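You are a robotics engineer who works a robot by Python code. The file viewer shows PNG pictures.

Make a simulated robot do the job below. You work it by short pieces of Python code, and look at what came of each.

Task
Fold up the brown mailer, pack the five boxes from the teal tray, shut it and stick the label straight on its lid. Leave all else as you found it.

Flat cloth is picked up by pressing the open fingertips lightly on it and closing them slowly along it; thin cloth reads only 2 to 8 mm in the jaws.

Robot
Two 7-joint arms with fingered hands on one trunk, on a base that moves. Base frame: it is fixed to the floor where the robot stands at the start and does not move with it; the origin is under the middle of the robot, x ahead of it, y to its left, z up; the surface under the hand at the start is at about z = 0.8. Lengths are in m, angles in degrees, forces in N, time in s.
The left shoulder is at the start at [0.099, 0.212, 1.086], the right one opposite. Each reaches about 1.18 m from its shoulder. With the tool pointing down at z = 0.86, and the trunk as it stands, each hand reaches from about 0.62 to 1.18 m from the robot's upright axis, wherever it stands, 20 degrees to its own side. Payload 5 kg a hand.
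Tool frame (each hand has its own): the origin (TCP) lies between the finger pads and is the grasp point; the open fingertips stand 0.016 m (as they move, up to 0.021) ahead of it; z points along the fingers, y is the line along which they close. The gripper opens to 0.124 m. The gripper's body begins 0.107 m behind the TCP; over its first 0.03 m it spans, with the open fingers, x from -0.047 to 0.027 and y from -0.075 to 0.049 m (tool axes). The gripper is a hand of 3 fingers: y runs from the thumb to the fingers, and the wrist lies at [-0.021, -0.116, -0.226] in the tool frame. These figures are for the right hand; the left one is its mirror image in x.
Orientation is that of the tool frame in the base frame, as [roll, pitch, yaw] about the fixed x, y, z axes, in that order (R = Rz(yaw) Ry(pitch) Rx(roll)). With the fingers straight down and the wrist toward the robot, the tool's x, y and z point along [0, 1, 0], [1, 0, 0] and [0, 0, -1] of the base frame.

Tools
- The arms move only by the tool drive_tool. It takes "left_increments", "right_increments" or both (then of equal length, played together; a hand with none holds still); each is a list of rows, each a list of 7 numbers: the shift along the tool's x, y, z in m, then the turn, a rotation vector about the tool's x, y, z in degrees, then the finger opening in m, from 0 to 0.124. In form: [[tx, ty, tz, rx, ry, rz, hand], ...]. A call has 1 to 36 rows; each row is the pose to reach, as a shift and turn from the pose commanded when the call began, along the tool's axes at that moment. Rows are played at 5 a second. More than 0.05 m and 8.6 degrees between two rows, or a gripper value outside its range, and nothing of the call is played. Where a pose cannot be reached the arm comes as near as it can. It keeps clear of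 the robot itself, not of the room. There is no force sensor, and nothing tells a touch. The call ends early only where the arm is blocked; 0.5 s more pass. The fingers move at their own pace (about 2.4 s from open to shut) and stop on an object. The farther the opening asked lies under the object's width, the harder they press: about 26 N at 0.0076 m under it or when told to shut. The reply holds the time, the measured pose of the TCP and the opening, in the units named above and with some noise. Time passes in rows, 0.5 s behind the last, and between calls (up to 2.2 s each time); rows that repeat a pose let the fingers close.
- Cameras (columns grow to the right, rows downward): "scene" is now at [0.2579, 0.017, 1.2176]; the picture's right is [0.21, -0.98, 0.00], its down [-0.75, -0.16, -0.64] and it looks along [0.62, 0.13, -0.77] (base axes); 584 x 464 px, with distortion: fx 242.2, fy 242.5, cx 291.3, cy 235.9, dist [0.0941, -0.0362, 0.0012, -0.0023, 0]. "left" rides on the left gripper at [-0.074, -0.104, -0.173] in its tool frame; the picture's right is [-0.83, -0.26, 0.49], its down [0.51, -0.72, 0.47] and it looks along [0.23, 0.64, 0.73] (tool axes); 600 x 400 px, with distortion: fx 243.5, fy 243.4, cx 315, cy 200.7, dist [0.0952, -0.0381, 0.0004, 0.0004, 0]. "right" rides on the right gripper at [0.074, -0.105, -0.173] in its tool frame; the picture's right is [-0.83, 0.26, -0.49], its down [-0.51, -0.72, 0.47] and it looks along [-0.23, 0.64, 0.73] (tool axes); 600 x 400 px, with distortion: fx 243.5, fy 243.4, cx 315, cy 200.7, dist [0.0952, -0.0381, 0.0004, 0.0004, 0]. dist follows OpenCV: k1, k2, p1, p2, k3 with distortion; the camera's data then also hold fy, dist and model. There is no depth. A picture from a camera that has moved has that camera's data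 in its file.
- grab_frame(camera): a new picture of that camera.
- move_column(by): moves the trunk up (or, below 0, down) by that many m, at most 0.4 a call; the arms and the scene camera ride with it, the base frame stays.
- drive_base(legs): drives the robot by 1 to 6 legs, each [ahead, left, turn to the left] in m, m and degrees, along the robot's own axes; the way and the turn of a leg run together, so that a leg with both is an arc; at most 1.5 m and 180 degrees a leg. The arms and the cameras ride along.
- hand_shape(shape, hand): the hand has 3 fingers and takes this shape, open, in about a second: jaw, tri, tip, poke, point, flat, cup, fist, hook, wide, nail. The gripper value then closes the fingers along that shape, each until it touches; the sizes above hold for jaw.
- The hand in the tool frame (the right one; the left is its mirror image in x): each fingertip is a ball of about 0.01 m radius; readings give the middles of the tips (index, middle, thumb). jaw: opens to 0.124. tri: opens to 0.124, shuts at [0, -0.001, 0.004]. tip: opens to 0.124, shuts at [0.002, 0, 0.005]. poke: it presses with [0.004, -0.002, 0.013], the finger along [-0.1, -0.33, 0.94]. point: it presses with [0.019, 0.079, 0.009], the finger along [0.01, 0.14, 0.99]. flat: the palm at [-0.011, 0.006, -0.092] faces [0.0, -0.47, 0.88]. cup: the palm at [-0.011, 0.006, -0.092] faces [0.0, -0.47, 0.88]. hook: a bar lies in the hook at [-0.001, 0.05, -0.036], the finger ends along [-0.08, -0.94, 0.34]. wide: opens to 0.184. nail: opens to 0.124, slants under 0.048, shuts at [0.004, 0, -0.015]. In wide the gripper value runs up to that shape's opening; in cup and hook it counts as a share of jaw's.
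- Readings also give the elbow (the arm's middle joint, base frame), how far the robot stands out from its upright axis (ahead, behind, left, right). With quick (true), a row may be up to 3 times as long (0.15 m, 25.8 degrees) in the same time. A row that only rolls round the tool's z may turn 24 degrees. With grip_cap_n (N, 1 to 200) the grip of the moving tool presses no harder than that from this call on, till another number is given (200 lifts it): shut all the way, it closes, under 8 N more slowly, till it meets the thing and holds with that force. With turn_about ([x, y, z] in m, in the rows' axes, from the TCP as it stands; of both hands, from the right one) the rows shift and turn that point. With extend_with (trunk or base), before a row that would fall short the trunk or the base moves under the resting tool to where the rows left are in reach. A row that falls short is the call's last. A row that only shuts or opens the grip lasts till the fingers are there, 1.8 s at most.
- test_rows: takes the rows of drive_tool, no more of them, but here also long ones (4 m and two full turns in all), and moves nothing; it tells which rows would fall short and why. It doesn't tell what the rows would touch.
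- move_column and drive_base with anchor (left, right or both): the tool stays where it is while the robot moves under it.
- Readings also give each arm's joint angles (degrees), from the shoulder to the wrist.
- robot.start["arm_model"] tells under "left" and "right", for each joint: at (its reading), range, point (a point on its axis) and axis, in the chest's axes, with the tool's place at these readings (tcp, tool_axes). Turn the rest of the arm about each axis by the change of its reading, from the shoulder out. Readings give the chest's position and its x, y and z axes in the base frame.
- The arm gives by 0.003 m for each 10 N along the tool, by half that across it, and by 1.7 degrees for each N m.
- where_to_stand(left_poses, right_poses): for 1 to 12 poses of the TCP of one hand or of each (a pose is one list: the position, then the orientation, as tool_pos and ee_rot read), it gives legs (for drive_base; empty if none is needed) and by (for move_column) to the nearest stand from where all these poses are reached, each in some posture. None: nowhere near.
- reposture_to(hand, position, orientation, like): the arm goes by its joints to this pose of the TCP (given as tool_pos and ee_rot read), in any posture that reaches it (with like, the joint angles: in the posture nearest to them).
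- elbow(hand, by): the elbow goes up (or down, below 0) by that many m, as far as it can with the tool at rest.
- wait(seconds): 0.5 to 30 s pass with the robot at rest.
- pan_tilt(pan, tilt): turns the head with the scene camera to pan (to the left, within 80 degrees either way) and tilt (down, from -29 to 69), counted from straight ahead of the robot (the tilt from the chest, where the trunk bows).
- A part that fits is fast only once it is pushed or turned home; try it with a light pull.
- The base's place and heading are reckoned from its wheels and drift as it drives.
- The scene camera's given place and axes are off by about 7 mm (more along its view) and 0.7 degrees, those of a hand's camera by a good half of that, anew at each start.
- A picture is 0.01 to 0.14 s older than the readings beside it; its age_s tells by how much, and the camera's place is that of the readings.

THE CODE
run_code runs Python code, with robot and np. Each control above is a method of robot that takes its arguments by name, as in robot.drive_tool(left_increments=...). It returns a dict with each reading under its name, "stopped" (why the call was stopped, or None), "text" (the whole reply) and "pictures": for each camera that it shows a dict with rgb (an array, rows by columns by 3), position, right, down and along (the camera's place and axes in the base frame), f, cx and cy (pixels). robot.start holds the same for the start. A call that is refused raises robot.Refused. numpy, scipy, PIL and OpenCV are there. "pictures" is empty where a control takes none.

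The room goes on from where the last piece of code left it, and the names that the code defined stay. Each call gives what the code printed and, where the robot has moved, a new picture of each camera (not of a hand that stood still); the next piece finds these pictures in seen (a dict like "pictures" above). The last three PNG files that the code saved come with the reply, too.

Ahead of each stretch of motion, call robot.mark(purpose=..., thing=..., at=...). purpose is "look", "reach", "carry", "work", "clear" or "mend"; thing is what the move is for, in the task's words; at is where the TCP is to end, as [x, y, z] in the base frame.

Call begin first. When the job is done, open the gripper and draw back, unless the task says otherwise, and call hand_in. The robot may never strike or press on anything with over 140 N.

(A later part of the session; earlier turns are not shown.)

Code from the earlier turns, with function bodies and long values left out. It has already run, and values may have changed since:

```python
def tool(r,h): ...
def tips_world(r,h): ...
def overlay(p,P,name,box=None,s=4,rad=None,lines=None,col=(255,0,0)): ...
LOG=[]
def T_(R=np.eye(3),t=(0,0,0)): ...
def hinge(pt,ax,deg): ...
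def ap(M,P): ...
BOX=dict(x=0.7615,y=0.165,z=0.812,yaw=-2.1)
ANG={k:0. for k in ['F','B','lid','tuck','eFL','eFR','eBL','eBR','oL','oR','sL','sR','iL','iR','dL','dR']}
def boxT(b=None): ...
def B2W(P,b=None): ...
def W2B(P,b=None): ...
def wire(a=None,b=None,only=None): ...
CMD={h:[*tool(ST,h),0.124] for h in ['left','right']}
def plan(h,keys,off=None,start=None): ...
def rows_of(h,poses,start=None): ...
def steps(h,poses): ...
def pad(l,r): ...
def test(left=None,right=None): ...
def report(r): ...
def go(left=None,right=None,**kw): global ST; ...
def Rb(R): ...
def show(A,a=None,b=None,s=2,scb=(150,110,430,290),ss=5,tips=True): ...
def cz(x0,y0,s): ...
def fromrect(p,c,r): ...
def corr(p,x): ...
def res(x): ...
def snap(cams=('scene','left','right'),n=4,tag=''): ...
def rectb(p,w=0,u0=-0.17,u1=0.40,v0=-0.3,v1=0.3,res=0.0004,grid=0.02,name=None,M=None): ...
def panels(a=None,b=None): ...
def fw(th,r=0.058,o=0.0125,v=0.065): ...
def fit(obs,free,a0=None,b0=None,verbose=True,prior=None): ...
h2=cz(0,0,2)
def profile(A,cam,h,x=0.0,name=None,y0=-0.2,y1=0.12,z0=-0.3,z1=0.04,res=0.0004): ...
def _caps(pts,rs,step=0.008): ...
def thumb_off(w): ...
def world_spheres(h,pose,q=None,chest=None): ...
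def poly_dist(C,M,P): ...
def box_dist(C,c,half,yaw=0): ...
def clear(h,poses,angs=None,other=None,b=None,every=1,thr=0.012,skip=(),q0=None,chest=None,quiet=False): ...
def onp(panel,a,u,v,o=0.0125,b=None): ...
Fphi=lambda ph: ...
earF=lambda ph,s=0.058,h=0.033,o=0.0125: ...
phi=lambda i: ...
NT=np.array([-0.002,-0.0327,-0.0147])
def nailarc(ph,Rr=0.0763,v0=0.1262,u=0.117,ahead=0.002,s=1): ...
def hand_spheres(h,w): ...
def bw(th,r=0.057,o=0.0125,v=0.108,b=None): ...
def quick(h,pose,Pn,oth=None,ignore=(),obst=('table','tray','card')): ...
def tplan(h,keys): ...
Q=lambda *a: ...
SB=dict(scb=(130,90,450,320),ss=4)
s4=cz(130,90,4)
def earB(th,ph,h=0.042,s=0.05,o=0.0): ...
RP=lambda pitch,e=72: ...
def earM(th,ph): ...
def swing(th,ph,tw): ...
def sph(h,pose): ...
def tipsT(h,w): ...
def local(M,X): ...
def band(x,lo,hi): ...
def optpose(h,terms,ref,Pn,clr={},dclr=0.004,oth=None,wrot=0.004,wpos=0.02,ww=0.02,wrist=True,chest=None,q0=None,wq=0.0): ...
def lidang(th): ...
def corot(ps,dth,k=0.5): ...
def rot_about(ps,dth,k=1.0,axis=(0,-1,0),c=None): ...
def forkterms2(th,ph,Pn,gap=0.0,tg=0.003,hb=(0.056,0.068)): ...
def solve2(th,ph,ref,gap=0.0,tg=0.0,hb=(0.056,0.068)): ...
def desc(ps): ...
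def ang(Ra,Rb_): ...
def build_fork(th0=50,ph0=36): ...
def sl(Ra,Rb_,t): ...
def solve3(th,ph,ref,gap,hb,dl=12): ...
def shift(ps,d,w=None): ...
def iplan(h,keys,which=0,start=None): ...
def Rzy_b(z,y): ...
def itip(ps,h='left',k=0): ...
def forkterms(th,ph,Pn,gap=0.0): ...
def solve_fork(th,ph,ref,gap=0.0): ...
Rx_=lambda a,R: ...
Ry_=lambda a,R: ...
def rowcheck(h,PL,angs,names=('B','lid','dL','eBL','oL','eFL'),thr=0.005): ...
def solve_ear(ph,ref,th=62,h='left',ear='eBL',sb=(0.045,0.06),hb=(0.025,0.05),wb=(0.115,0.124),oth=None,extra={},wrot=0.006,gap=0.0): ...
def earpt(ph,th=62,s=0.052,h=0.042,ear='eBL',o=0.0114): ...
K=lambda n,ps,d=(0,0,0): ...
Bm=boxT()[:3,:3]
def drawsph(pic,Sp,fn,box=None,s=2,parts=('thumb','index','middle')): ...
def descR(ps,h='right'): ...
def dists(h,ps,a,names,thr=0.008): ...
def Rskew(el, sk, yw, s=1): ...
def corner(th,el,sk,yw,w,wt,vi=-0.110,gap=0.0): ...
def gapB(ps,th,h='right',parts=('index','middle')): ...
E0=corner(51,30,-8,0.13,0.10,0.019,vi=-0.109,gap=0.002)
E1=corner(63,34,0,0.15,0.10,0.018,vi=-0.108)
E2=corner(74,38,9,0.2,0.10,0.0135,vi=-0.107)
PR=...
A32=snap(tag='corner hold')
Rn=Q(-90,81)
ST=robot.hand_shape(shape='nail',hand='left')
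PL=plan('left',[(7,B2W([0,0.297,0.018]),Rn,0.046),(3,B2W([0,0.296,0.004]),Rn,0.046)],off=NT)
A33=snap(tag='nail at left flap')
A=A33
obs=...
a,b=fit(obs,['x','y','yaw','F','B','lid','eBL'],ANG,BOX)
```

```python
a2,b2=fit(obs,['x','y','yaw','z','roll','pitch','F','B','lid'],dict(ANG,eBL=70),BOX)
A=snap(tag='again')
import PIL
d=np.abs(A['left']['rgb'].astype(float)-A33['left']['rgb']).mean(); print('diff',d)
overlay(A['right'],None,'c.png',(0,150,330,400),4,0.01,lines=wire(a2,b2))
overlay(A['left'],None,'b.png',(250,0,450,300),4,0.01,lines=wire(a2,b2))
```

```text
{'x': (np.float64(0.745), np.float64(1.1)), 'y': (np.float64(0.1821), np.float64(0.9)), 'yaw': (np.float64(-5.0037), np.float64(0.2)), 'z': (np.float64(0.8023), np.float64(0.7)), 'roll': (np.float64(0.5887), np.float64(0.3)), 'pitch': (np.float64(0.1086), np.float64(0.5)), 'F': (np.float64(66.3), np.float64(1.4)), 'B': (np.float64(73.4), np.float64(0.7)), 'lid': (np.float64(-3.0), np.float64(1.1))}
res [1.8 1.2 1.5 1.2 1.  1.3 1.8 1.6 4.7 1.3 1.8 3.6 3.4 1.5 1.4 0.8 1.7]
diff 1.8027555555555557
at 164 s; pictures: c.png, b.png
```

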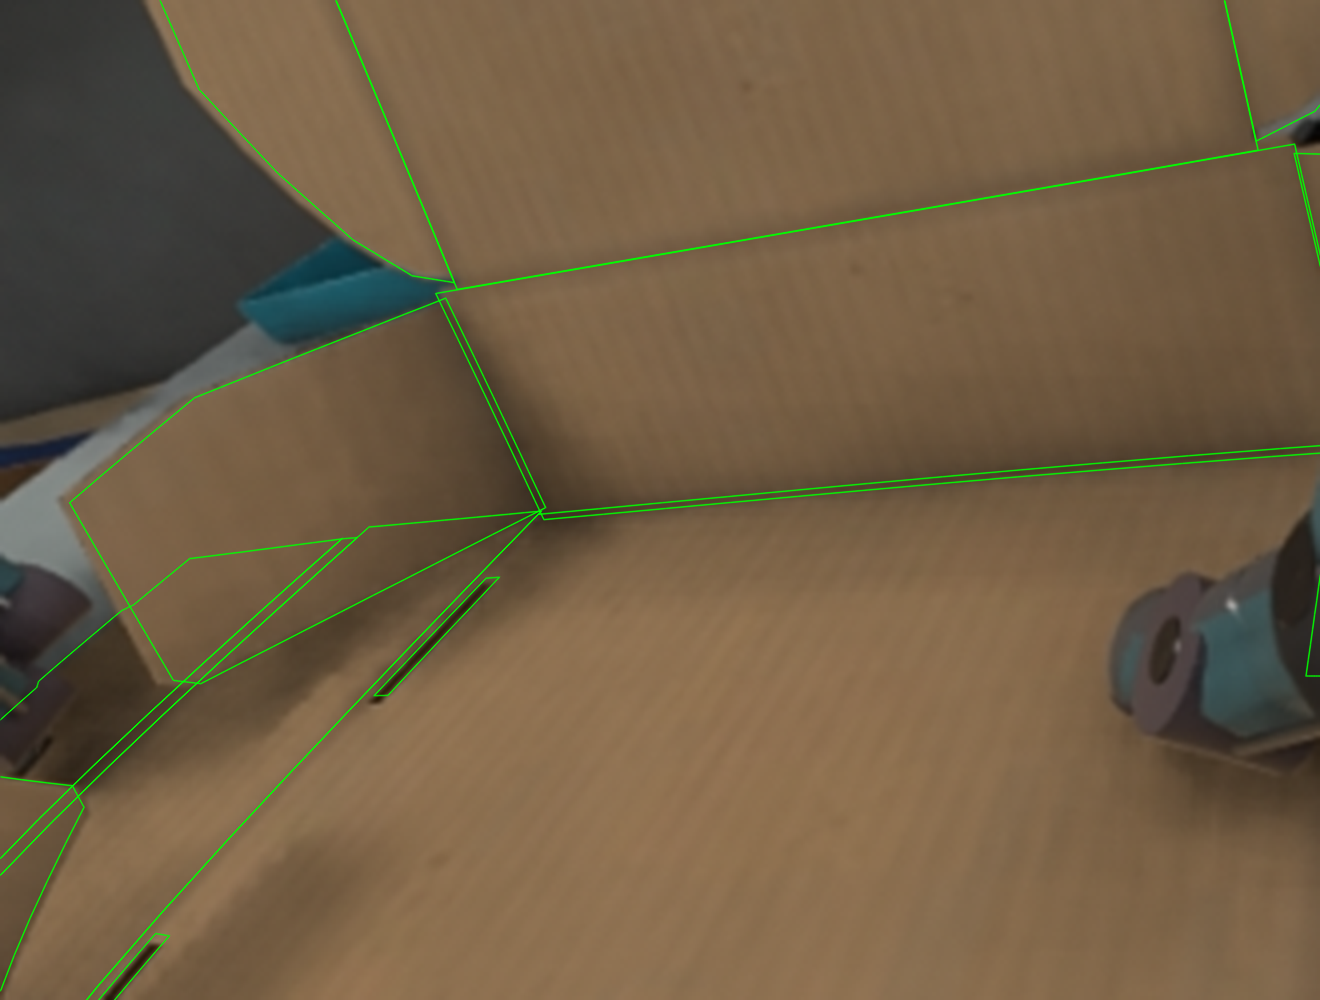

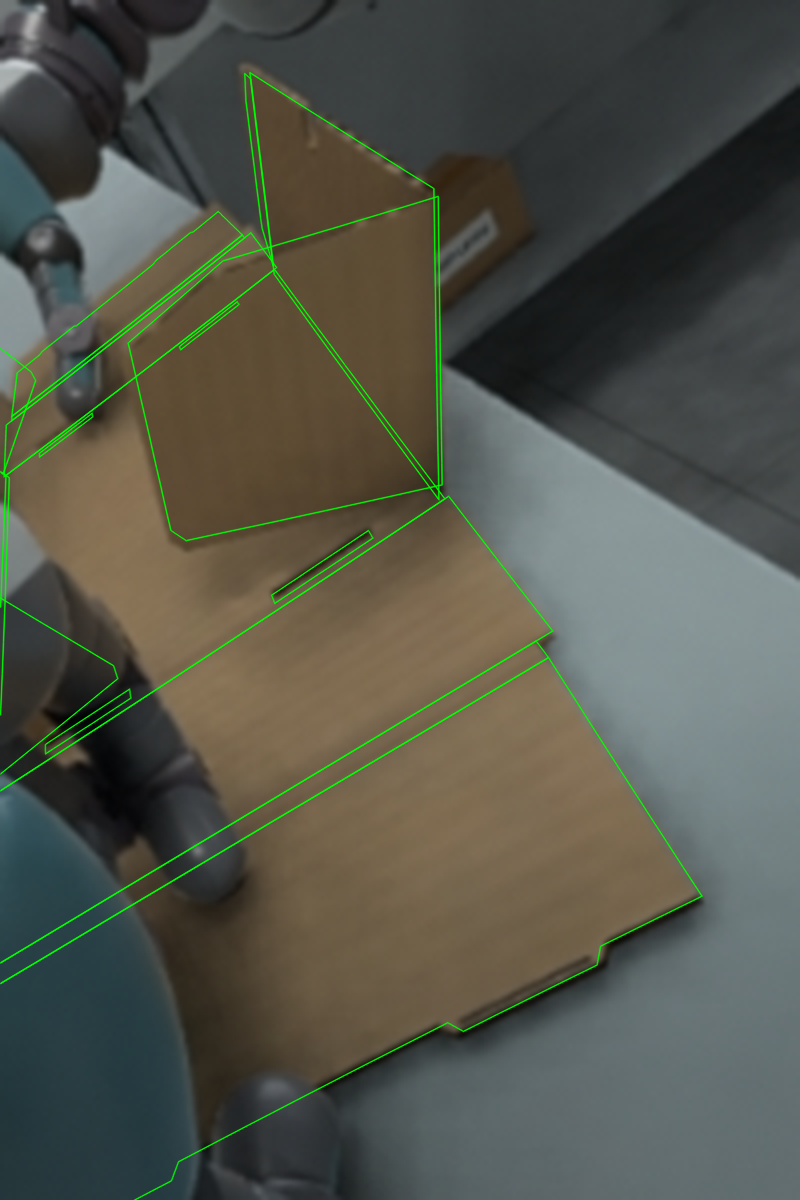

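```python
BOX.update(x=0.745,y=0.1812,yaw=-5.05); ANG.update(B=73.5,lid=-3.5,F=67.5); Bm=boxT()[:3,:3]
for i in range(2):
    ST=robot.wait(seconds=0.5); print(ST['time_s'],ST['right_width'],ST['right_fingertips'],np.round((tool(ST,'right')[0]-CMD['right'][0])*1e3,1),W2B(tips_world(ST,'left'))[2].round(4))
print(ST['text'])
```

```text
164.8 0.0795 [[0.0083, 0.0497, 0.0055], [-0.0161, 0.0492, 0.0048], [0.004, -0.0485, 0.004]] [2.2 0.1 4.2] [0.0035 0.2946 0.0066]
165.3 0.0796 [[0.0083, 0.0497, 0.0055], [-0.0161, 0.0492, 0.0048], [0.0041, -0.0505, 0.0042]] [2.2 0.2 4.2] [0.0034 0.2945 0.0068]
time_s: 165.3
left_tool_pos: [0.7744, 0.4376, 0.7987]
left_ee_rot: [171.1, 0.1, -4.6]
left_width: 0.0469
left_shape: nail
left_fingertips: [[-0.0034, 0.0316, -0.0151], [0.013, -0.0042, -0.0572], [-0.003, -0.0344, -0.0163]]
left_joint angles: [83.9, 58.8, -70.0, 89.5, -61.3, 66.0, 100.6]
left_elbow: [0.4134, 0.7625, 1.0898]
right_tool_pos: [0.8039, 0.0656, 0.8253]
right_ee_rot: [162.4, -51.3, 90.0]
right_width: 0.0796
right_shape: jaw
right_fingertips: [[0.0083, 0.0497, 0.0055], [-0.0161, 0.0492, 0.0048], [0.0041, -0.0505, 0.0042]]
right_joint angles: [35.6, 37.4, -25.9, 116.2, 25.8, -34.8, 69.6]
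right_elbow: [0.2634, -0.3319, 0.8515]
trunk travel left (down, up): [-0.427, 0.137]
robot x, y, heading: [0.1011, 0.1593, 0.2]
stands out: [0.773, 0.262, 0.69, 0.584]
chest position: [0.1577, 0.1613, 1.2413]
chest axes: [[0.885, 0.0, -0.4656], [0.0001, 1.0, 0.0003], [0.4656, -0.0003, 0.885]]
head pan, tilt: [0.0, 50.4]
at 165 s; pictures: scene
```

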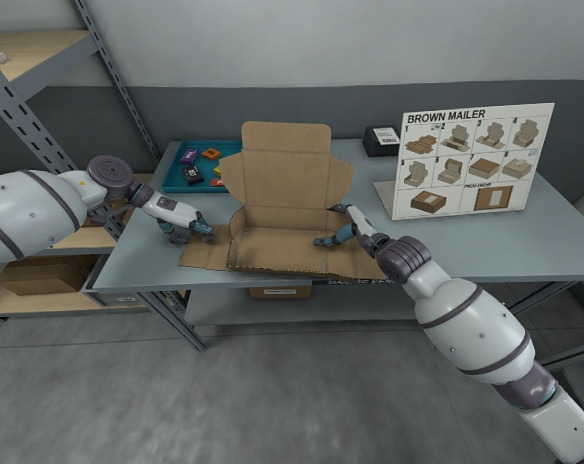

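```python
def chain(o,be,d=0.0703,off=0.0,u=0.0,s=1,r=None):
    n='L' if s>0 else 'R'; a={'o'+n:o,'s'+n:be/2,'i'+n:be/2}
    return onp('i'+n,a,u,s*(0.209+d),off) if r is None else onp('o'+n,a,u,s*(0.129+r),off)
u0=0.002
seq=[(1.5,3),(4,7),(7,13),(11,20),(15,28),(19,36),(23,44),(27,51),(30,57)]
keys=[(2,B2W([u0,0.287,0.0045]),Rn,0.046),(2,B2W([u0,0.2825,0.005]),Rn,0.046)]
for o_,be in seq:
    f=(o_+be)/87; keys.append((1,chain(o_,be,u=u0)+Bm@[0,0.004+0.003*f,0.0085-0.005*f**2],Q(-90,81+7*f),0.046))
PL=plan('left',keys,off=NT); print(steps('left',PL),[W2B(k[1]).round(3).tolist() for k in keys[2::2]])
robot.mark(purpose='work',thing='brown mailer: lift the left side flap',at=[float(x) for x in PL[-1][0]])
r=go(left=PL)
A34=snap(tag='left flap lifted'); show(A34,dict(oL=30,sL=28,iL=29),BOX,**SB)
```

```text
(np.float64(0.019128429691170897), np.float64(0.9655172413793158)) [[0.002, 0.283, 0.015], [0.002, 0.279, 0.041], [0.002, 0.263, 0.076], [0.002, 0.235, 0.102], [0.002, 0.207, 0.115]]
left pos [0.766  0.3548 0.9046] err mm [1.8 1.3 0.7] rot err [-0.1  0.1  0.2] w 0.0457 nail q [ 94.  56. -72. 101. -70.  68. 122.] elb [0.45 0.75 1.13]
right pos [0.8038 0.0655 0.8254] err mm [2.1 0.1 4.3] rot err [ 0.8  0.6 -0.1] w 0.0805 jaw q [ 36.  38. -26. 116.  26. -35.  70.] elb [ 0.26 -0.33  0.85]
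t 169.1 stopped None
["left joints allow a turn about the tool's z of: [310.0, -40.0]"]
at 169 s; pictures: scene, left, a.png, b.png, c.png
```

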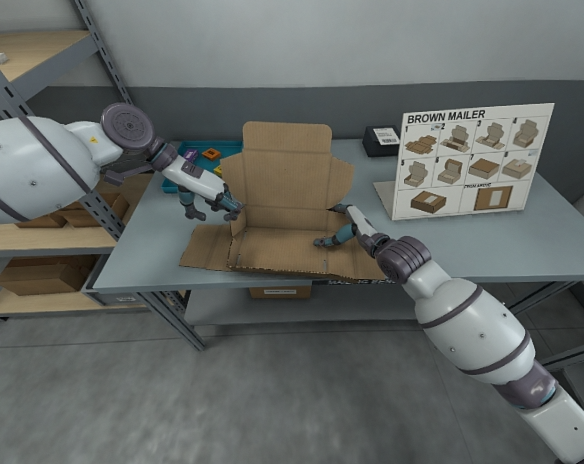

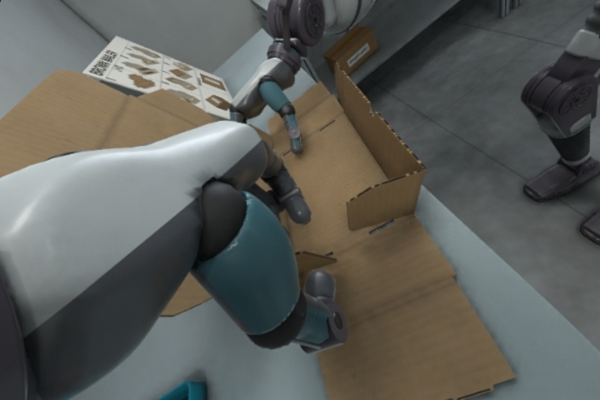

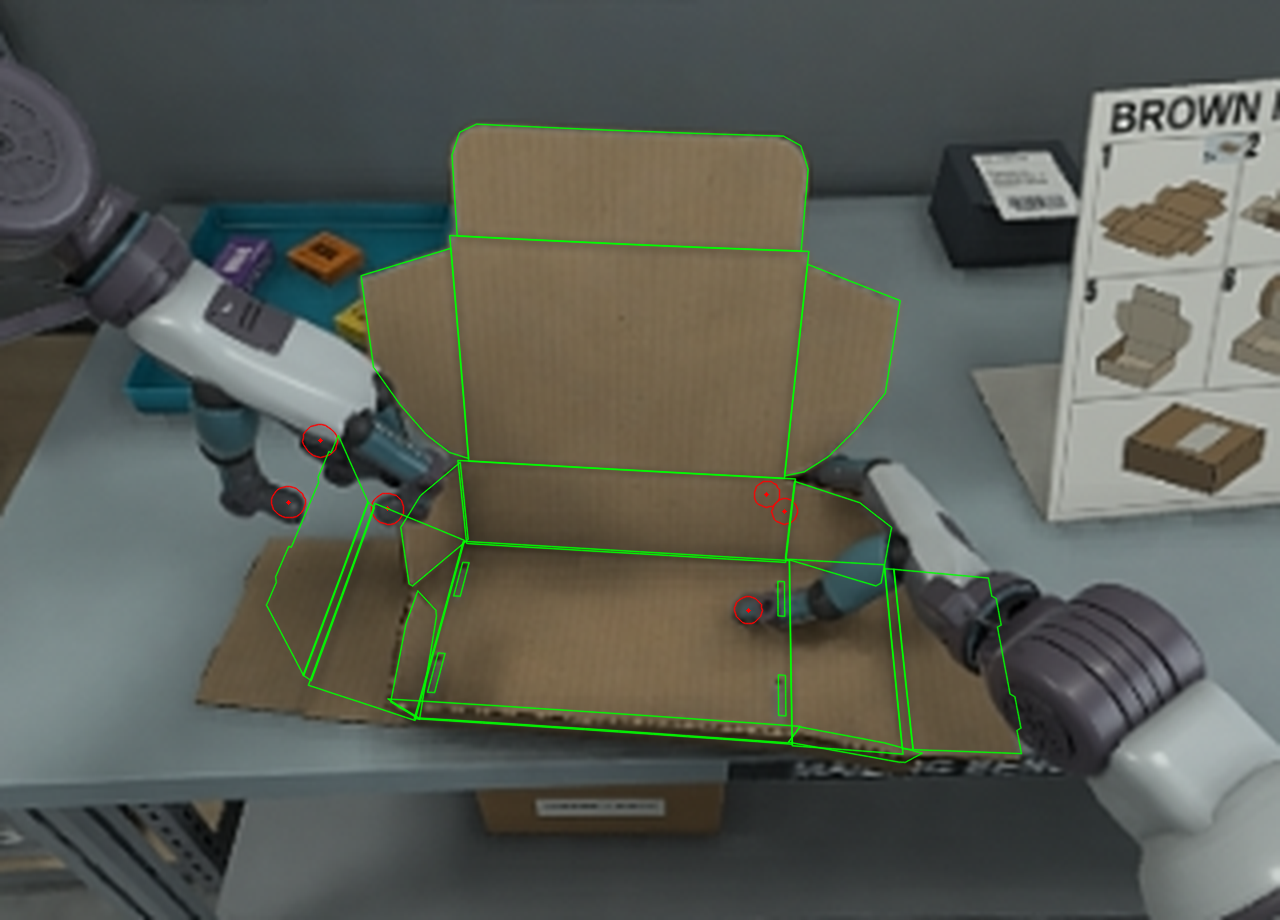

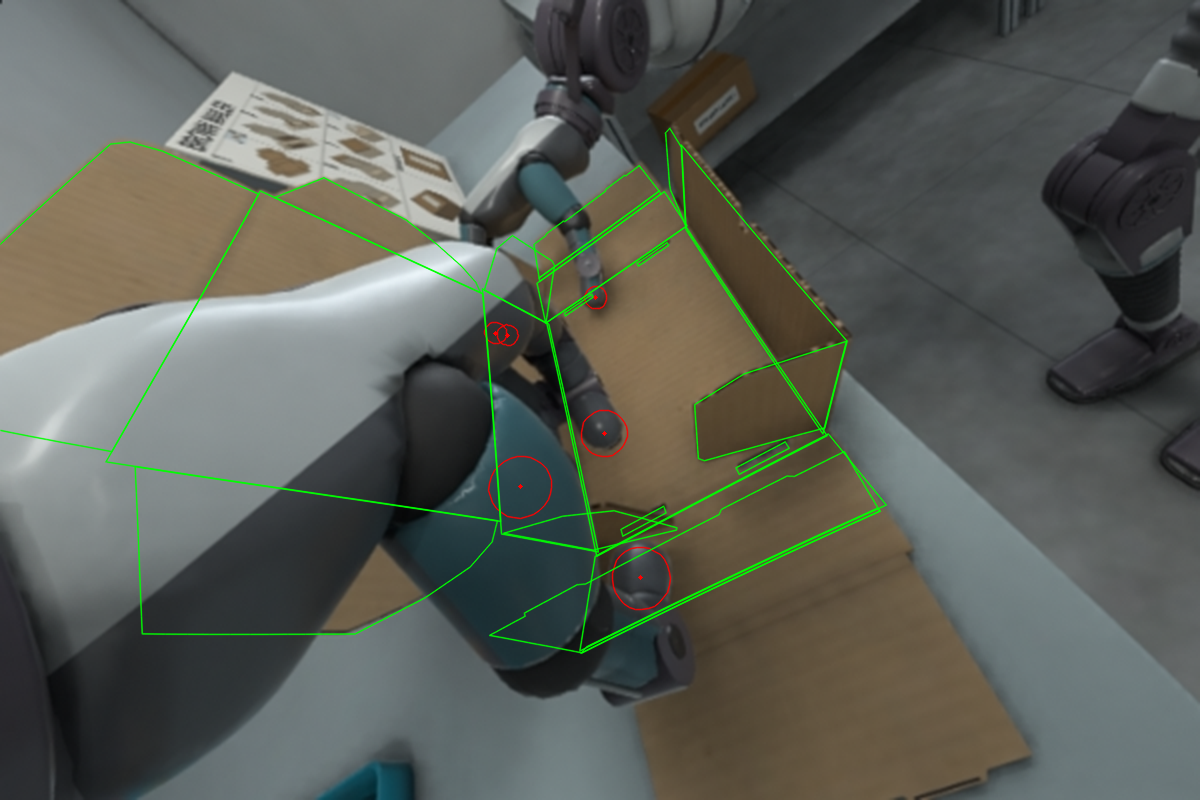

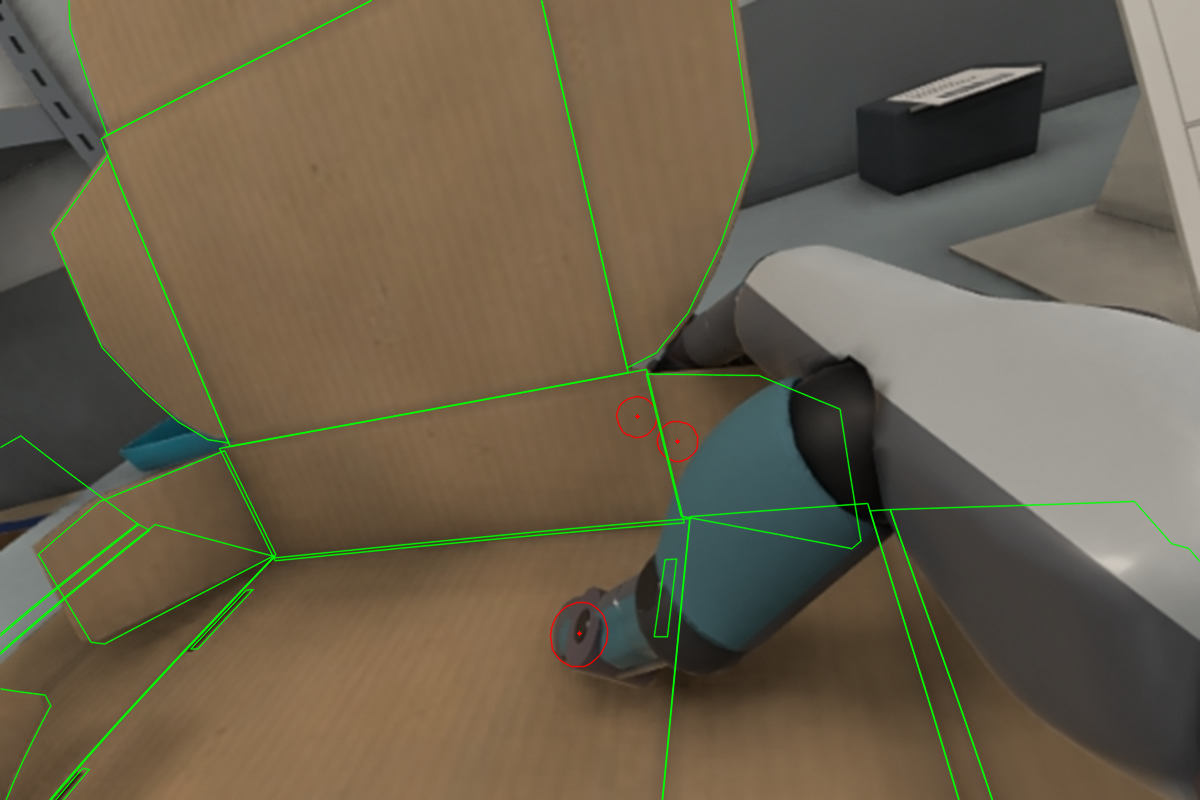

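```python
A=A34
obs=[(A['scene'],'iL',(-.0757,.2793),s4(196,703)),(A['scene'],'iL',(.0757,.2793),s4(268,538)),(A['scene'],'lid',(.315,.118),s4(450,237)),(A['scene'],'lid',(.315,-.118),s4(807,252)),
(A['left'],'iL',(-.0757,.2793),h2(1029,757)),(A['left'],'oL',(-.083,.202),h2(912,552)),(A['left'],'floor',(-.0433,.1225),h2(762,456)),(A['left'],'F',(-.155,.1262),h2(850,337)),(A['left'],'eFL',(-.087,.2025),h2(700,460)),(A['left'],'iL',(-.058,.2793),h2(988,771)),
(A['right'],'floor',(.0433,.1225),h2(220,620)),(A['right'],'B',(.155,-.1262),h2(650,372)),(A['right'],'B',(.153,.1262),h2(222,449))]
a,b=fit(obs,['x','y','yaw','oL','iL','F','B'],ANG,BOX)
overlay(A['left'],None,'b.png',(300,180,560,400),5,0.01,lines=wire(a,b))
overlay(A['scene'],None,'a.png',(165,200,255,280),12,0.01,lines=wire(a,b))
```

```text
{'x': (np.float64(0.743), np.float64(1.0)), 'y': (np.float64(0.1814), np.float64(0.4)), 'yaw': (np.float64(-5.3504), np.float64(0.2)), 'oL': (np.float64(-0.8), np.float64(2.7)), 'iL': (np.float64(-0.8), np.float64(6.7)), 'F': (np.float64(67.4), np.float64(0.8)), 'B': (np.float64(72.2), np.float64(0.8))}
res [0.9 1.2 0.8 0.6 1.  0.8 1.  1.2 0.5 2.8 0.5 1.6 1.3]
at 169 s; pictures: b.png, a.png
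```

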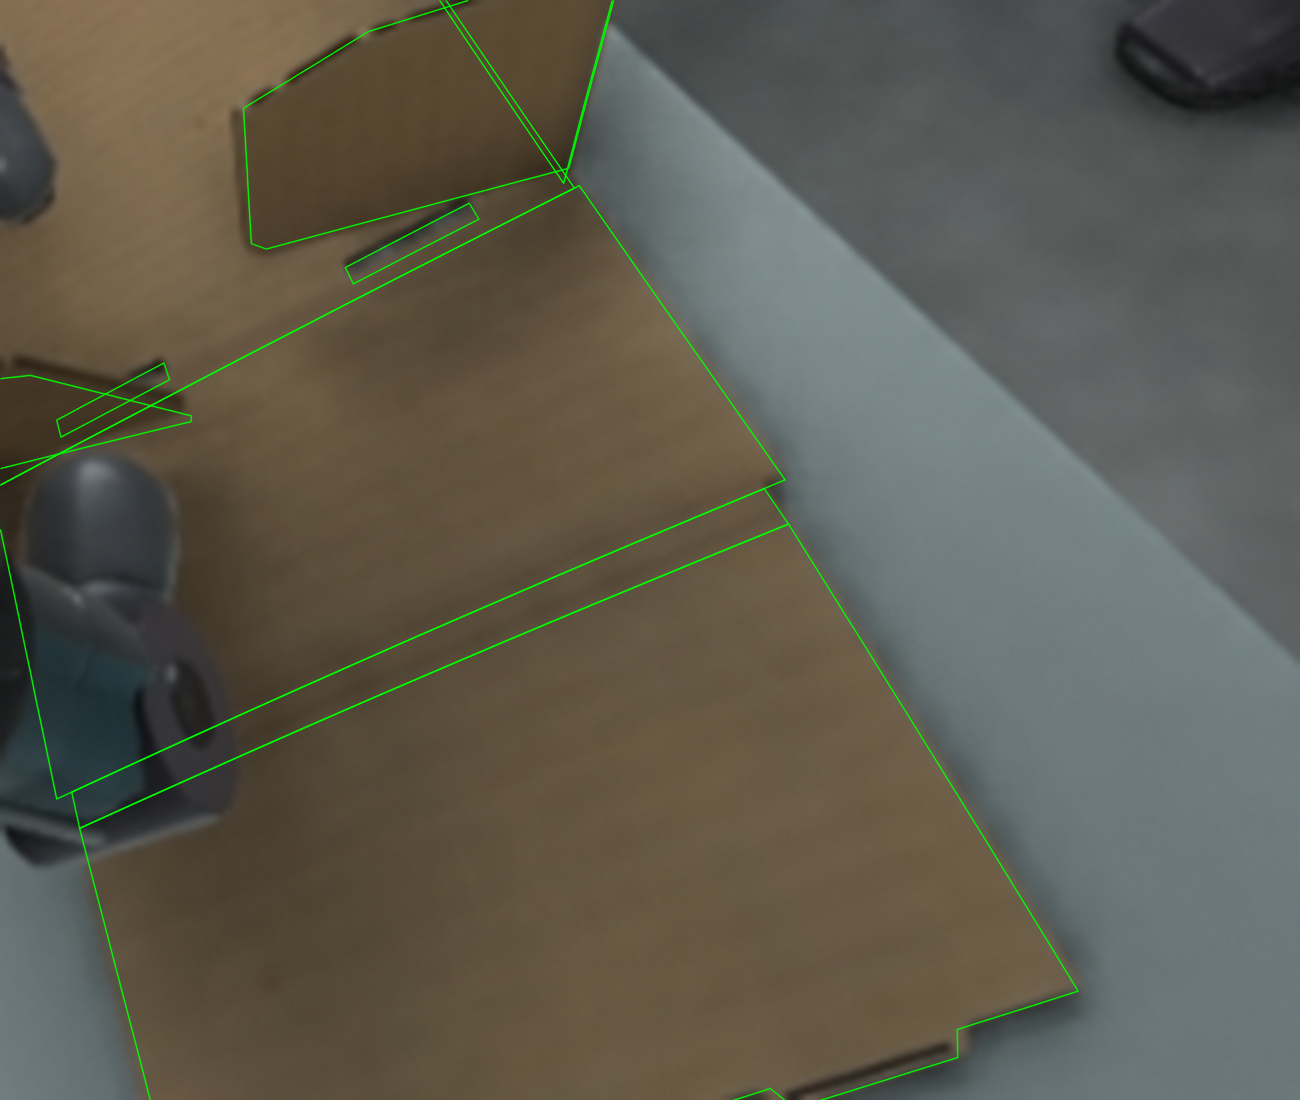

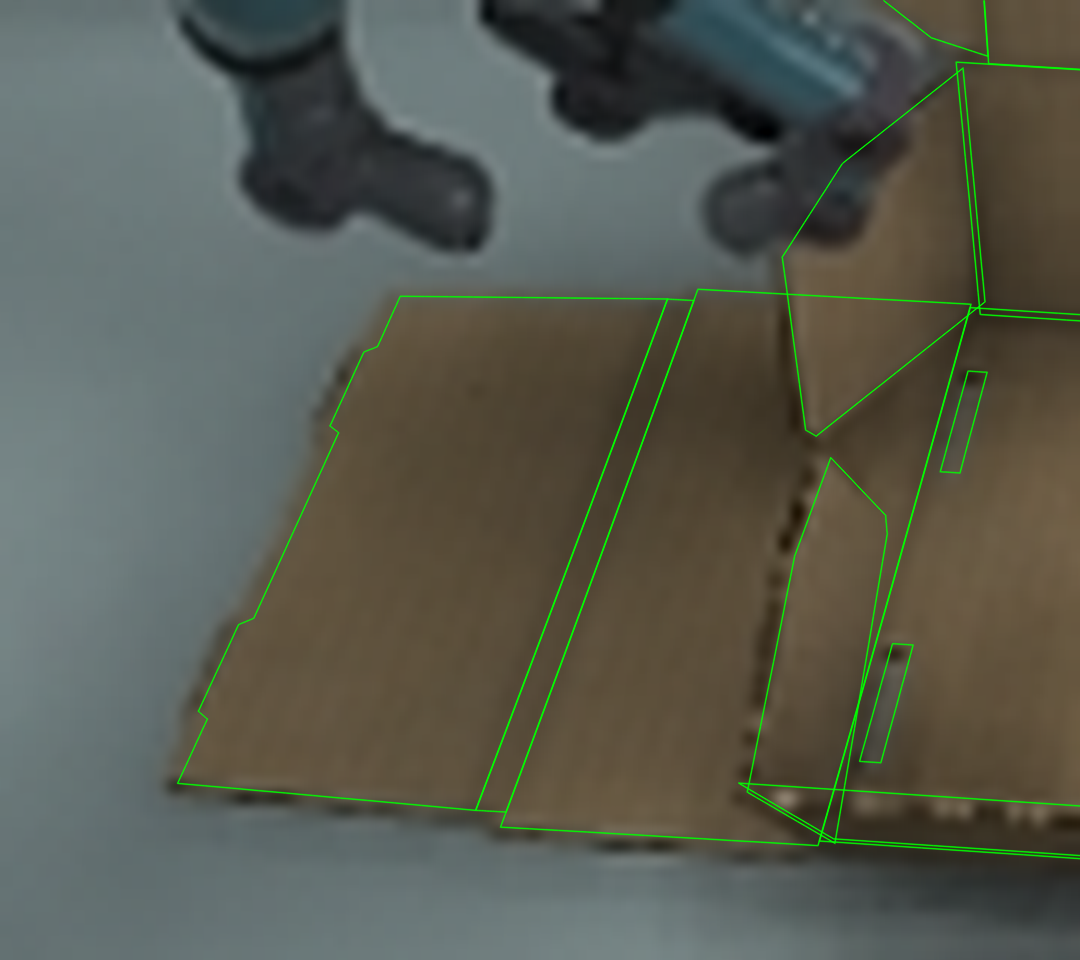

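```python
BOX.update(x=0.7438,y=0.1814,yaw=-5.3); ANG.update(B=72.5); Bm=boxT()[:3,:3]
for i,A in enumerate(LOG):
    st=A['st']
    if st['left_shape']=='nail':
        T=tips_world(st,'left'); print(i,A['tag'],st['time_s'],'thumb world',T[2].round(4),'tool',st['left_fingertips'][2],'idx z',T[0][2].round(4),st['left_ee_rot'],st['left_width'])
```

```text
11 dragged 66.6 thumb world [0.8643 0.3985 0.8628] tool [-0.0009, -0.0721, 0.0016] idx z 0.9372 [148.0, 0.0, 8.0] 0.1123
12 wide 70.8 thumb world [0.8656 0.3987 0.8612] tool [0.0, -0.0728, 0.0026] idx z 0.9368 [148.0, 0.0, 8.0] 0.1123
13 drag2 76.0 thumb world [0.8651 0.3986 0.8613] tool [0.0, -0.0728, 0.0026] idx z 0.9371 [147.9, 0.1, 8.0] 0.1123
14 drag3 80.2 thumb world [0.8654 0.3986 0.8614] tool [0.0, -0.0728, 0.0026] idx z 0.937 [148.0, 0.1, 8.0] 0.1123
15 nail hover 85.8 thumb world [0.8977 0.382  0.8466] tool [-0.0027, -0.0327, -0.0147] idx z 0.8688 [157.9, 0.3, -2.7] 0.0511
16 nail down 88.1 thumb world [0.9062 0.3613 0.8097] tool [-0.0023, -0.034, -0.0151] idx z 0.8207 [170.7, 0.2, -6.4] 0.0461
17 nail in 90.0 thumb world [0.9042 0.3507 0.8106] tool [-0.0022, -0.0357, -0.0162] idx z 0.8202 [171.2, 0.1, -6.4] 0.0477
18 nail lift 93.0 thumb world [0.9022 0.3369 0.8497] tool [-0.003, -0.0341, -0.0168] idx z 0.8588 [170.9, 0.2, -6.6] 0.0458
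33 nail at left flap 164.3 thumb world [0.7738 0.4734 0.8101] tool [-0.0037, -0.0335, -0.0172] idx z 0.8182 [171.0, 0.1, -4.6] 0.0462
34 again 164.3 thumb world [0.7738 0.4734 0.8101] tool [-0.0037, -0.0335, -0.0172] idx z 0.8182 [171.0, 0.1, -4.6] 0.0462
35 left flap lifted 169.1 thumb world [0.7671 0.3886 0.92  ] tool [-0.0018, -0.0332, -0.0166] idx z 0.9209 [177.9, 0.1, -4.9] 0.0457
at 169 s; pictures: none, as the robot has not moved
```

```python
keys=[(3,B2W([u0,0.265,0.09]),Q(-90,84),0.046),(3,B2W([u0,0.297,0.025]),Rn,0.046),(2,B2W([u0,0.296,0.0035]),Rn,0.046),(2,B2W([u0,0.286,0.0035]),Rn,0.046),(2,B2W([u0,0.281,0.0045]),Rn,0.046)]
for be in (4,9,14.5,20,25):
    keys.append((1,chain(0.15*be,be,u=u0)+Bm@[0,0.0025,0.008],Rn,0.046))
PL=plan('left',keys,off=NT); print(steps('left',PL),[W2B(k[1]).round(3).tolist() for k in keys[5:]])
robot.mark(purpose='mend',thing='brown mailer: get the nail under the left side flap again',at=[float(x) for x in PL[-1][0]])
r=go(left=PL)
print(W2B(tips_world(ST,'left')).round(4),ST['left_fingertips'])
A35=snap(tag='left flap lift 2'); show(A35,dict(oL=4,sL=12,iL=13),BOX,**SB)
```

```text
(np.float64(0.027615163772240894), np.float64(1.4592572362318417)) [[0.002, 0.282, 0.013], [0.002, 0.281, 0.022], [0.002, 0.279, 0.031], [0.002, 0.276, 0.039], [0.002, 0.273, 0.047]]
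left pos [0.7709 0.4226 0.8412] err mm [0.8 4.5 0.8] rot err [0.1 0.1 0.3] w 0.0457 nail q [ 86.  60. -70.  93. -61.  66. 105.] elb [0.41 0.77 1.1 ]
right pos [0.8033 0.0653 0.8263] err mm [ 1.6 -0.1  5.2] rot err [ 0.8  0.6 -0.1] w 0.081 jaw q [ 35.  38. -26. 116.  26. -35.  70.] elb [ 0.26 -0.33  0.85]
t 172.9 stopped None
["left joints allow a turn about the tool's z of: [300.0, -50.0]"]
[[0.0018 0.2137 0.0583]
 [0.0176 0.2559 0.0943]
 [0.0008 0.2782 0.0497]] [[-0.0034, 0.0316, -0.0151], [0.013, -0.0042, -0.0572], [-0.0034, -0.0334, -0.0166]]
at 173 s; pictures: scene, left, a.png, b.png, c.png
```

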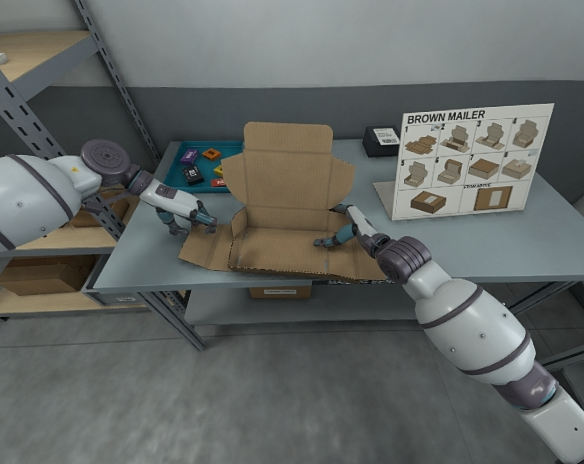

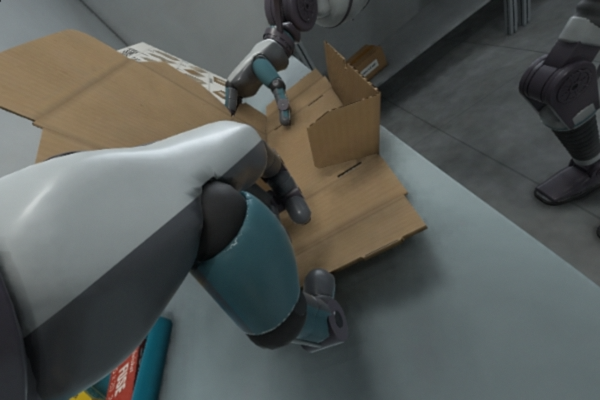

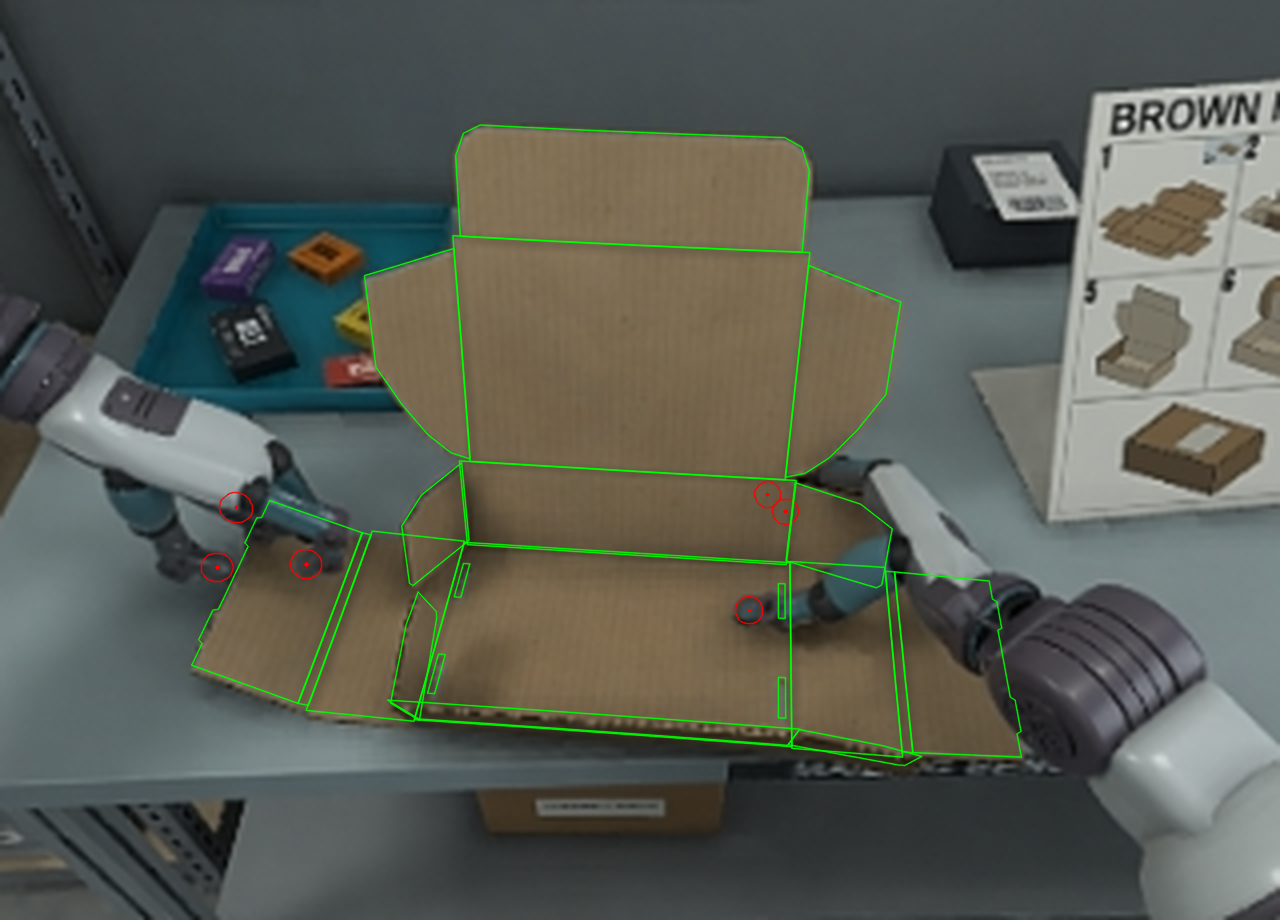

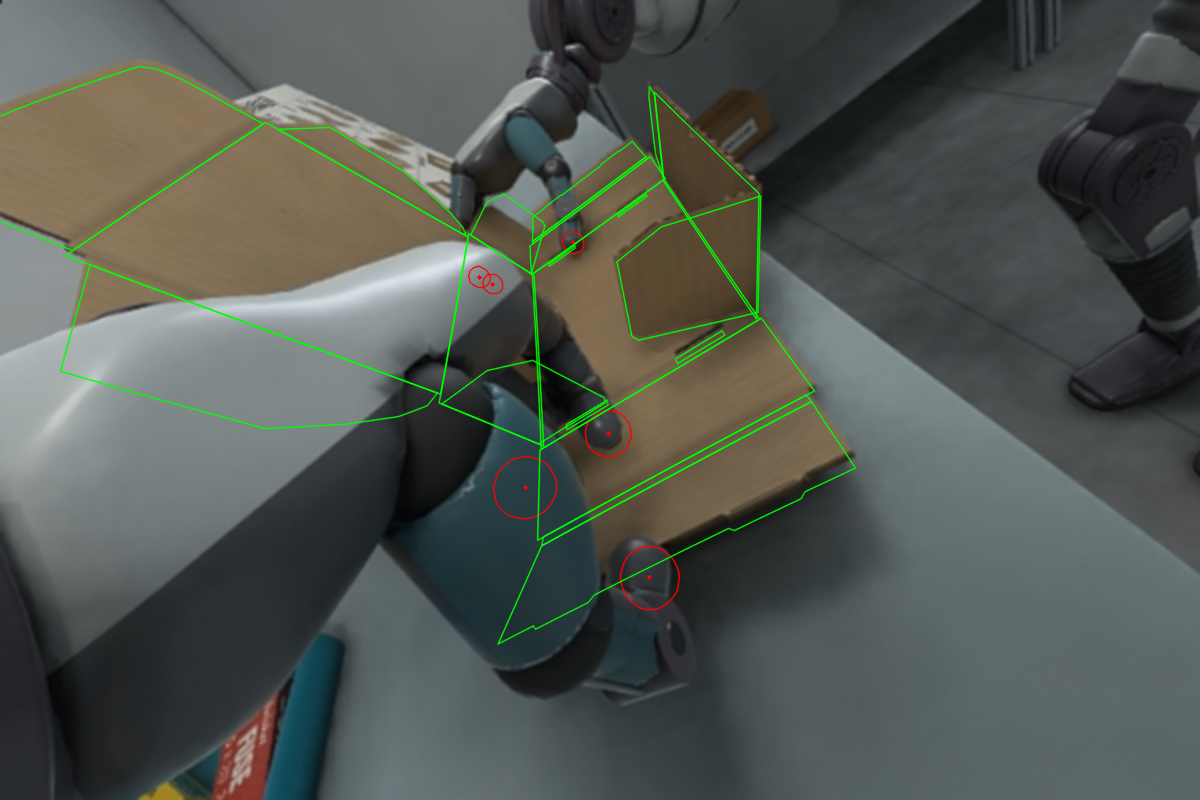

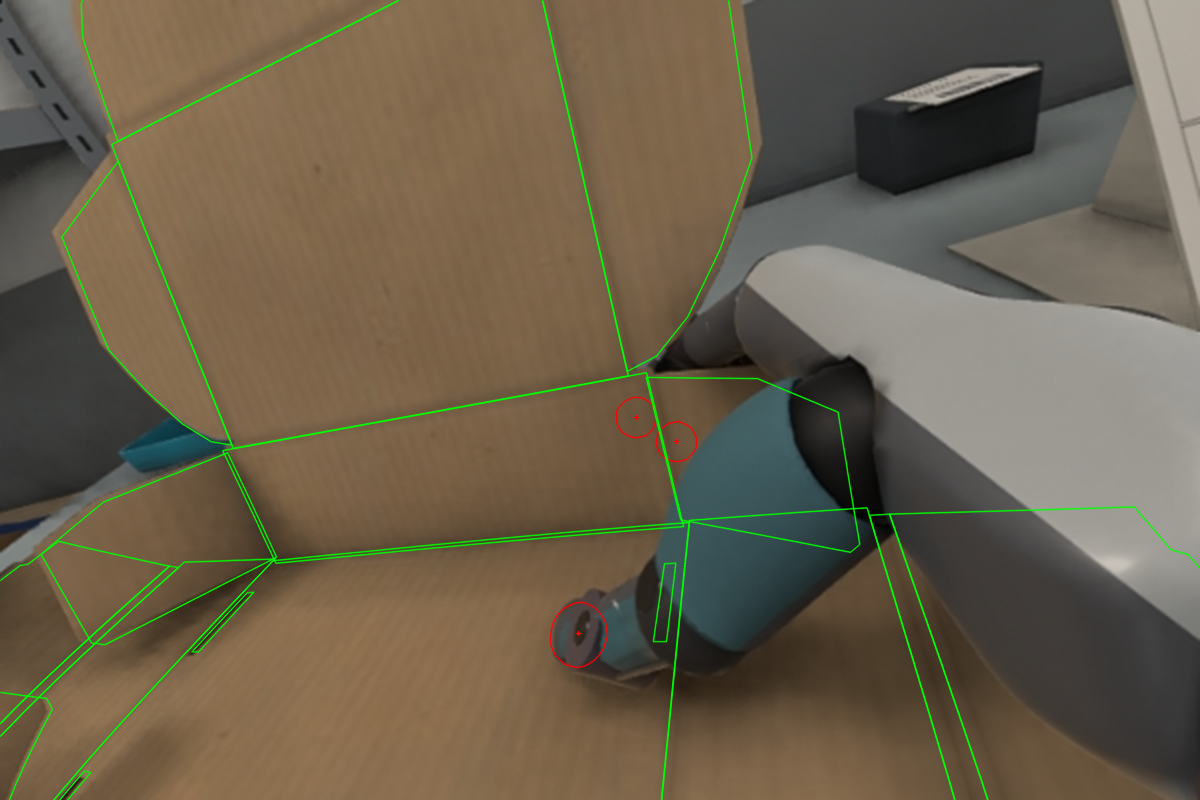

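```python
keys=[]
for be in (32,39,46,53,60,67):
    keys.append((1,chain(0.1*be,be,u=u0)+Bm@[0,0.0045,0.008],Q(-90,81+(be-25)/42*9),0.046))
PL=plan('left',keys,off=NT); print(steps('left',PL),[W2B(k[1]).round(3).tolist() for k in keys])
robot.mark(purpose='work',thing='brown mailer: curl the left side flap up',at=[float(x) for x in PL[-1][0]])
r=go(left=PL)
print(W2B(tips_world(ST,'left')).round(4),ST['left_fingertips'])
A36=snap(tag='left flap lift 3'); show(A36,dict(oL=7,sL=33,iL=34),BOX,**SB)
```

```text
(np.float64(0.00978801954604447), np.float64(1.6155430783742983)) [[0.002, 0.27, 0.054], [0.002, 0.264, 0.062], [0.002, 0.257, 0.07], [0.002, 0.249, 0.077], [0.002, 0.24, 0.083], [0.002, 0.231, 0.087]]
left pos [0.7676 0.3803 0.8756] err mm [1.5 1.7 0.5] rot err [-0.2  0.2  0.4] w 0.0458 nail q [ 93.  57. -73. 100. -72.  68. 119.] elb [0.44 0.76 1.12]
right pos [0.8032 0.0662 0.8239] err mm [1.5 0.8 2.8] rot err [ 0.9  0.5 -0.3] w 0.0812 jaw q [ 35.  37. -26. 116.  26. -35.  70.] elb [ 0.26 -0.33  0.85]
t 174.6 stopped None
["left joints allow a turn about the tool's z of: [310.0, -40.0]"]
[[0.0022 0.1687 0.0881]
 [0.0185 0.2047 0.13  ]
 [0.0023 0.2345 0.0893]] [[-0.0034, 0.0316, -0.0151], [0.013, -0.0042, -0.0572], [-0.0028, -0.0342, -0.0165]]
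at 175 s; pictures: scene, left, a.png, b.png, c.png
```

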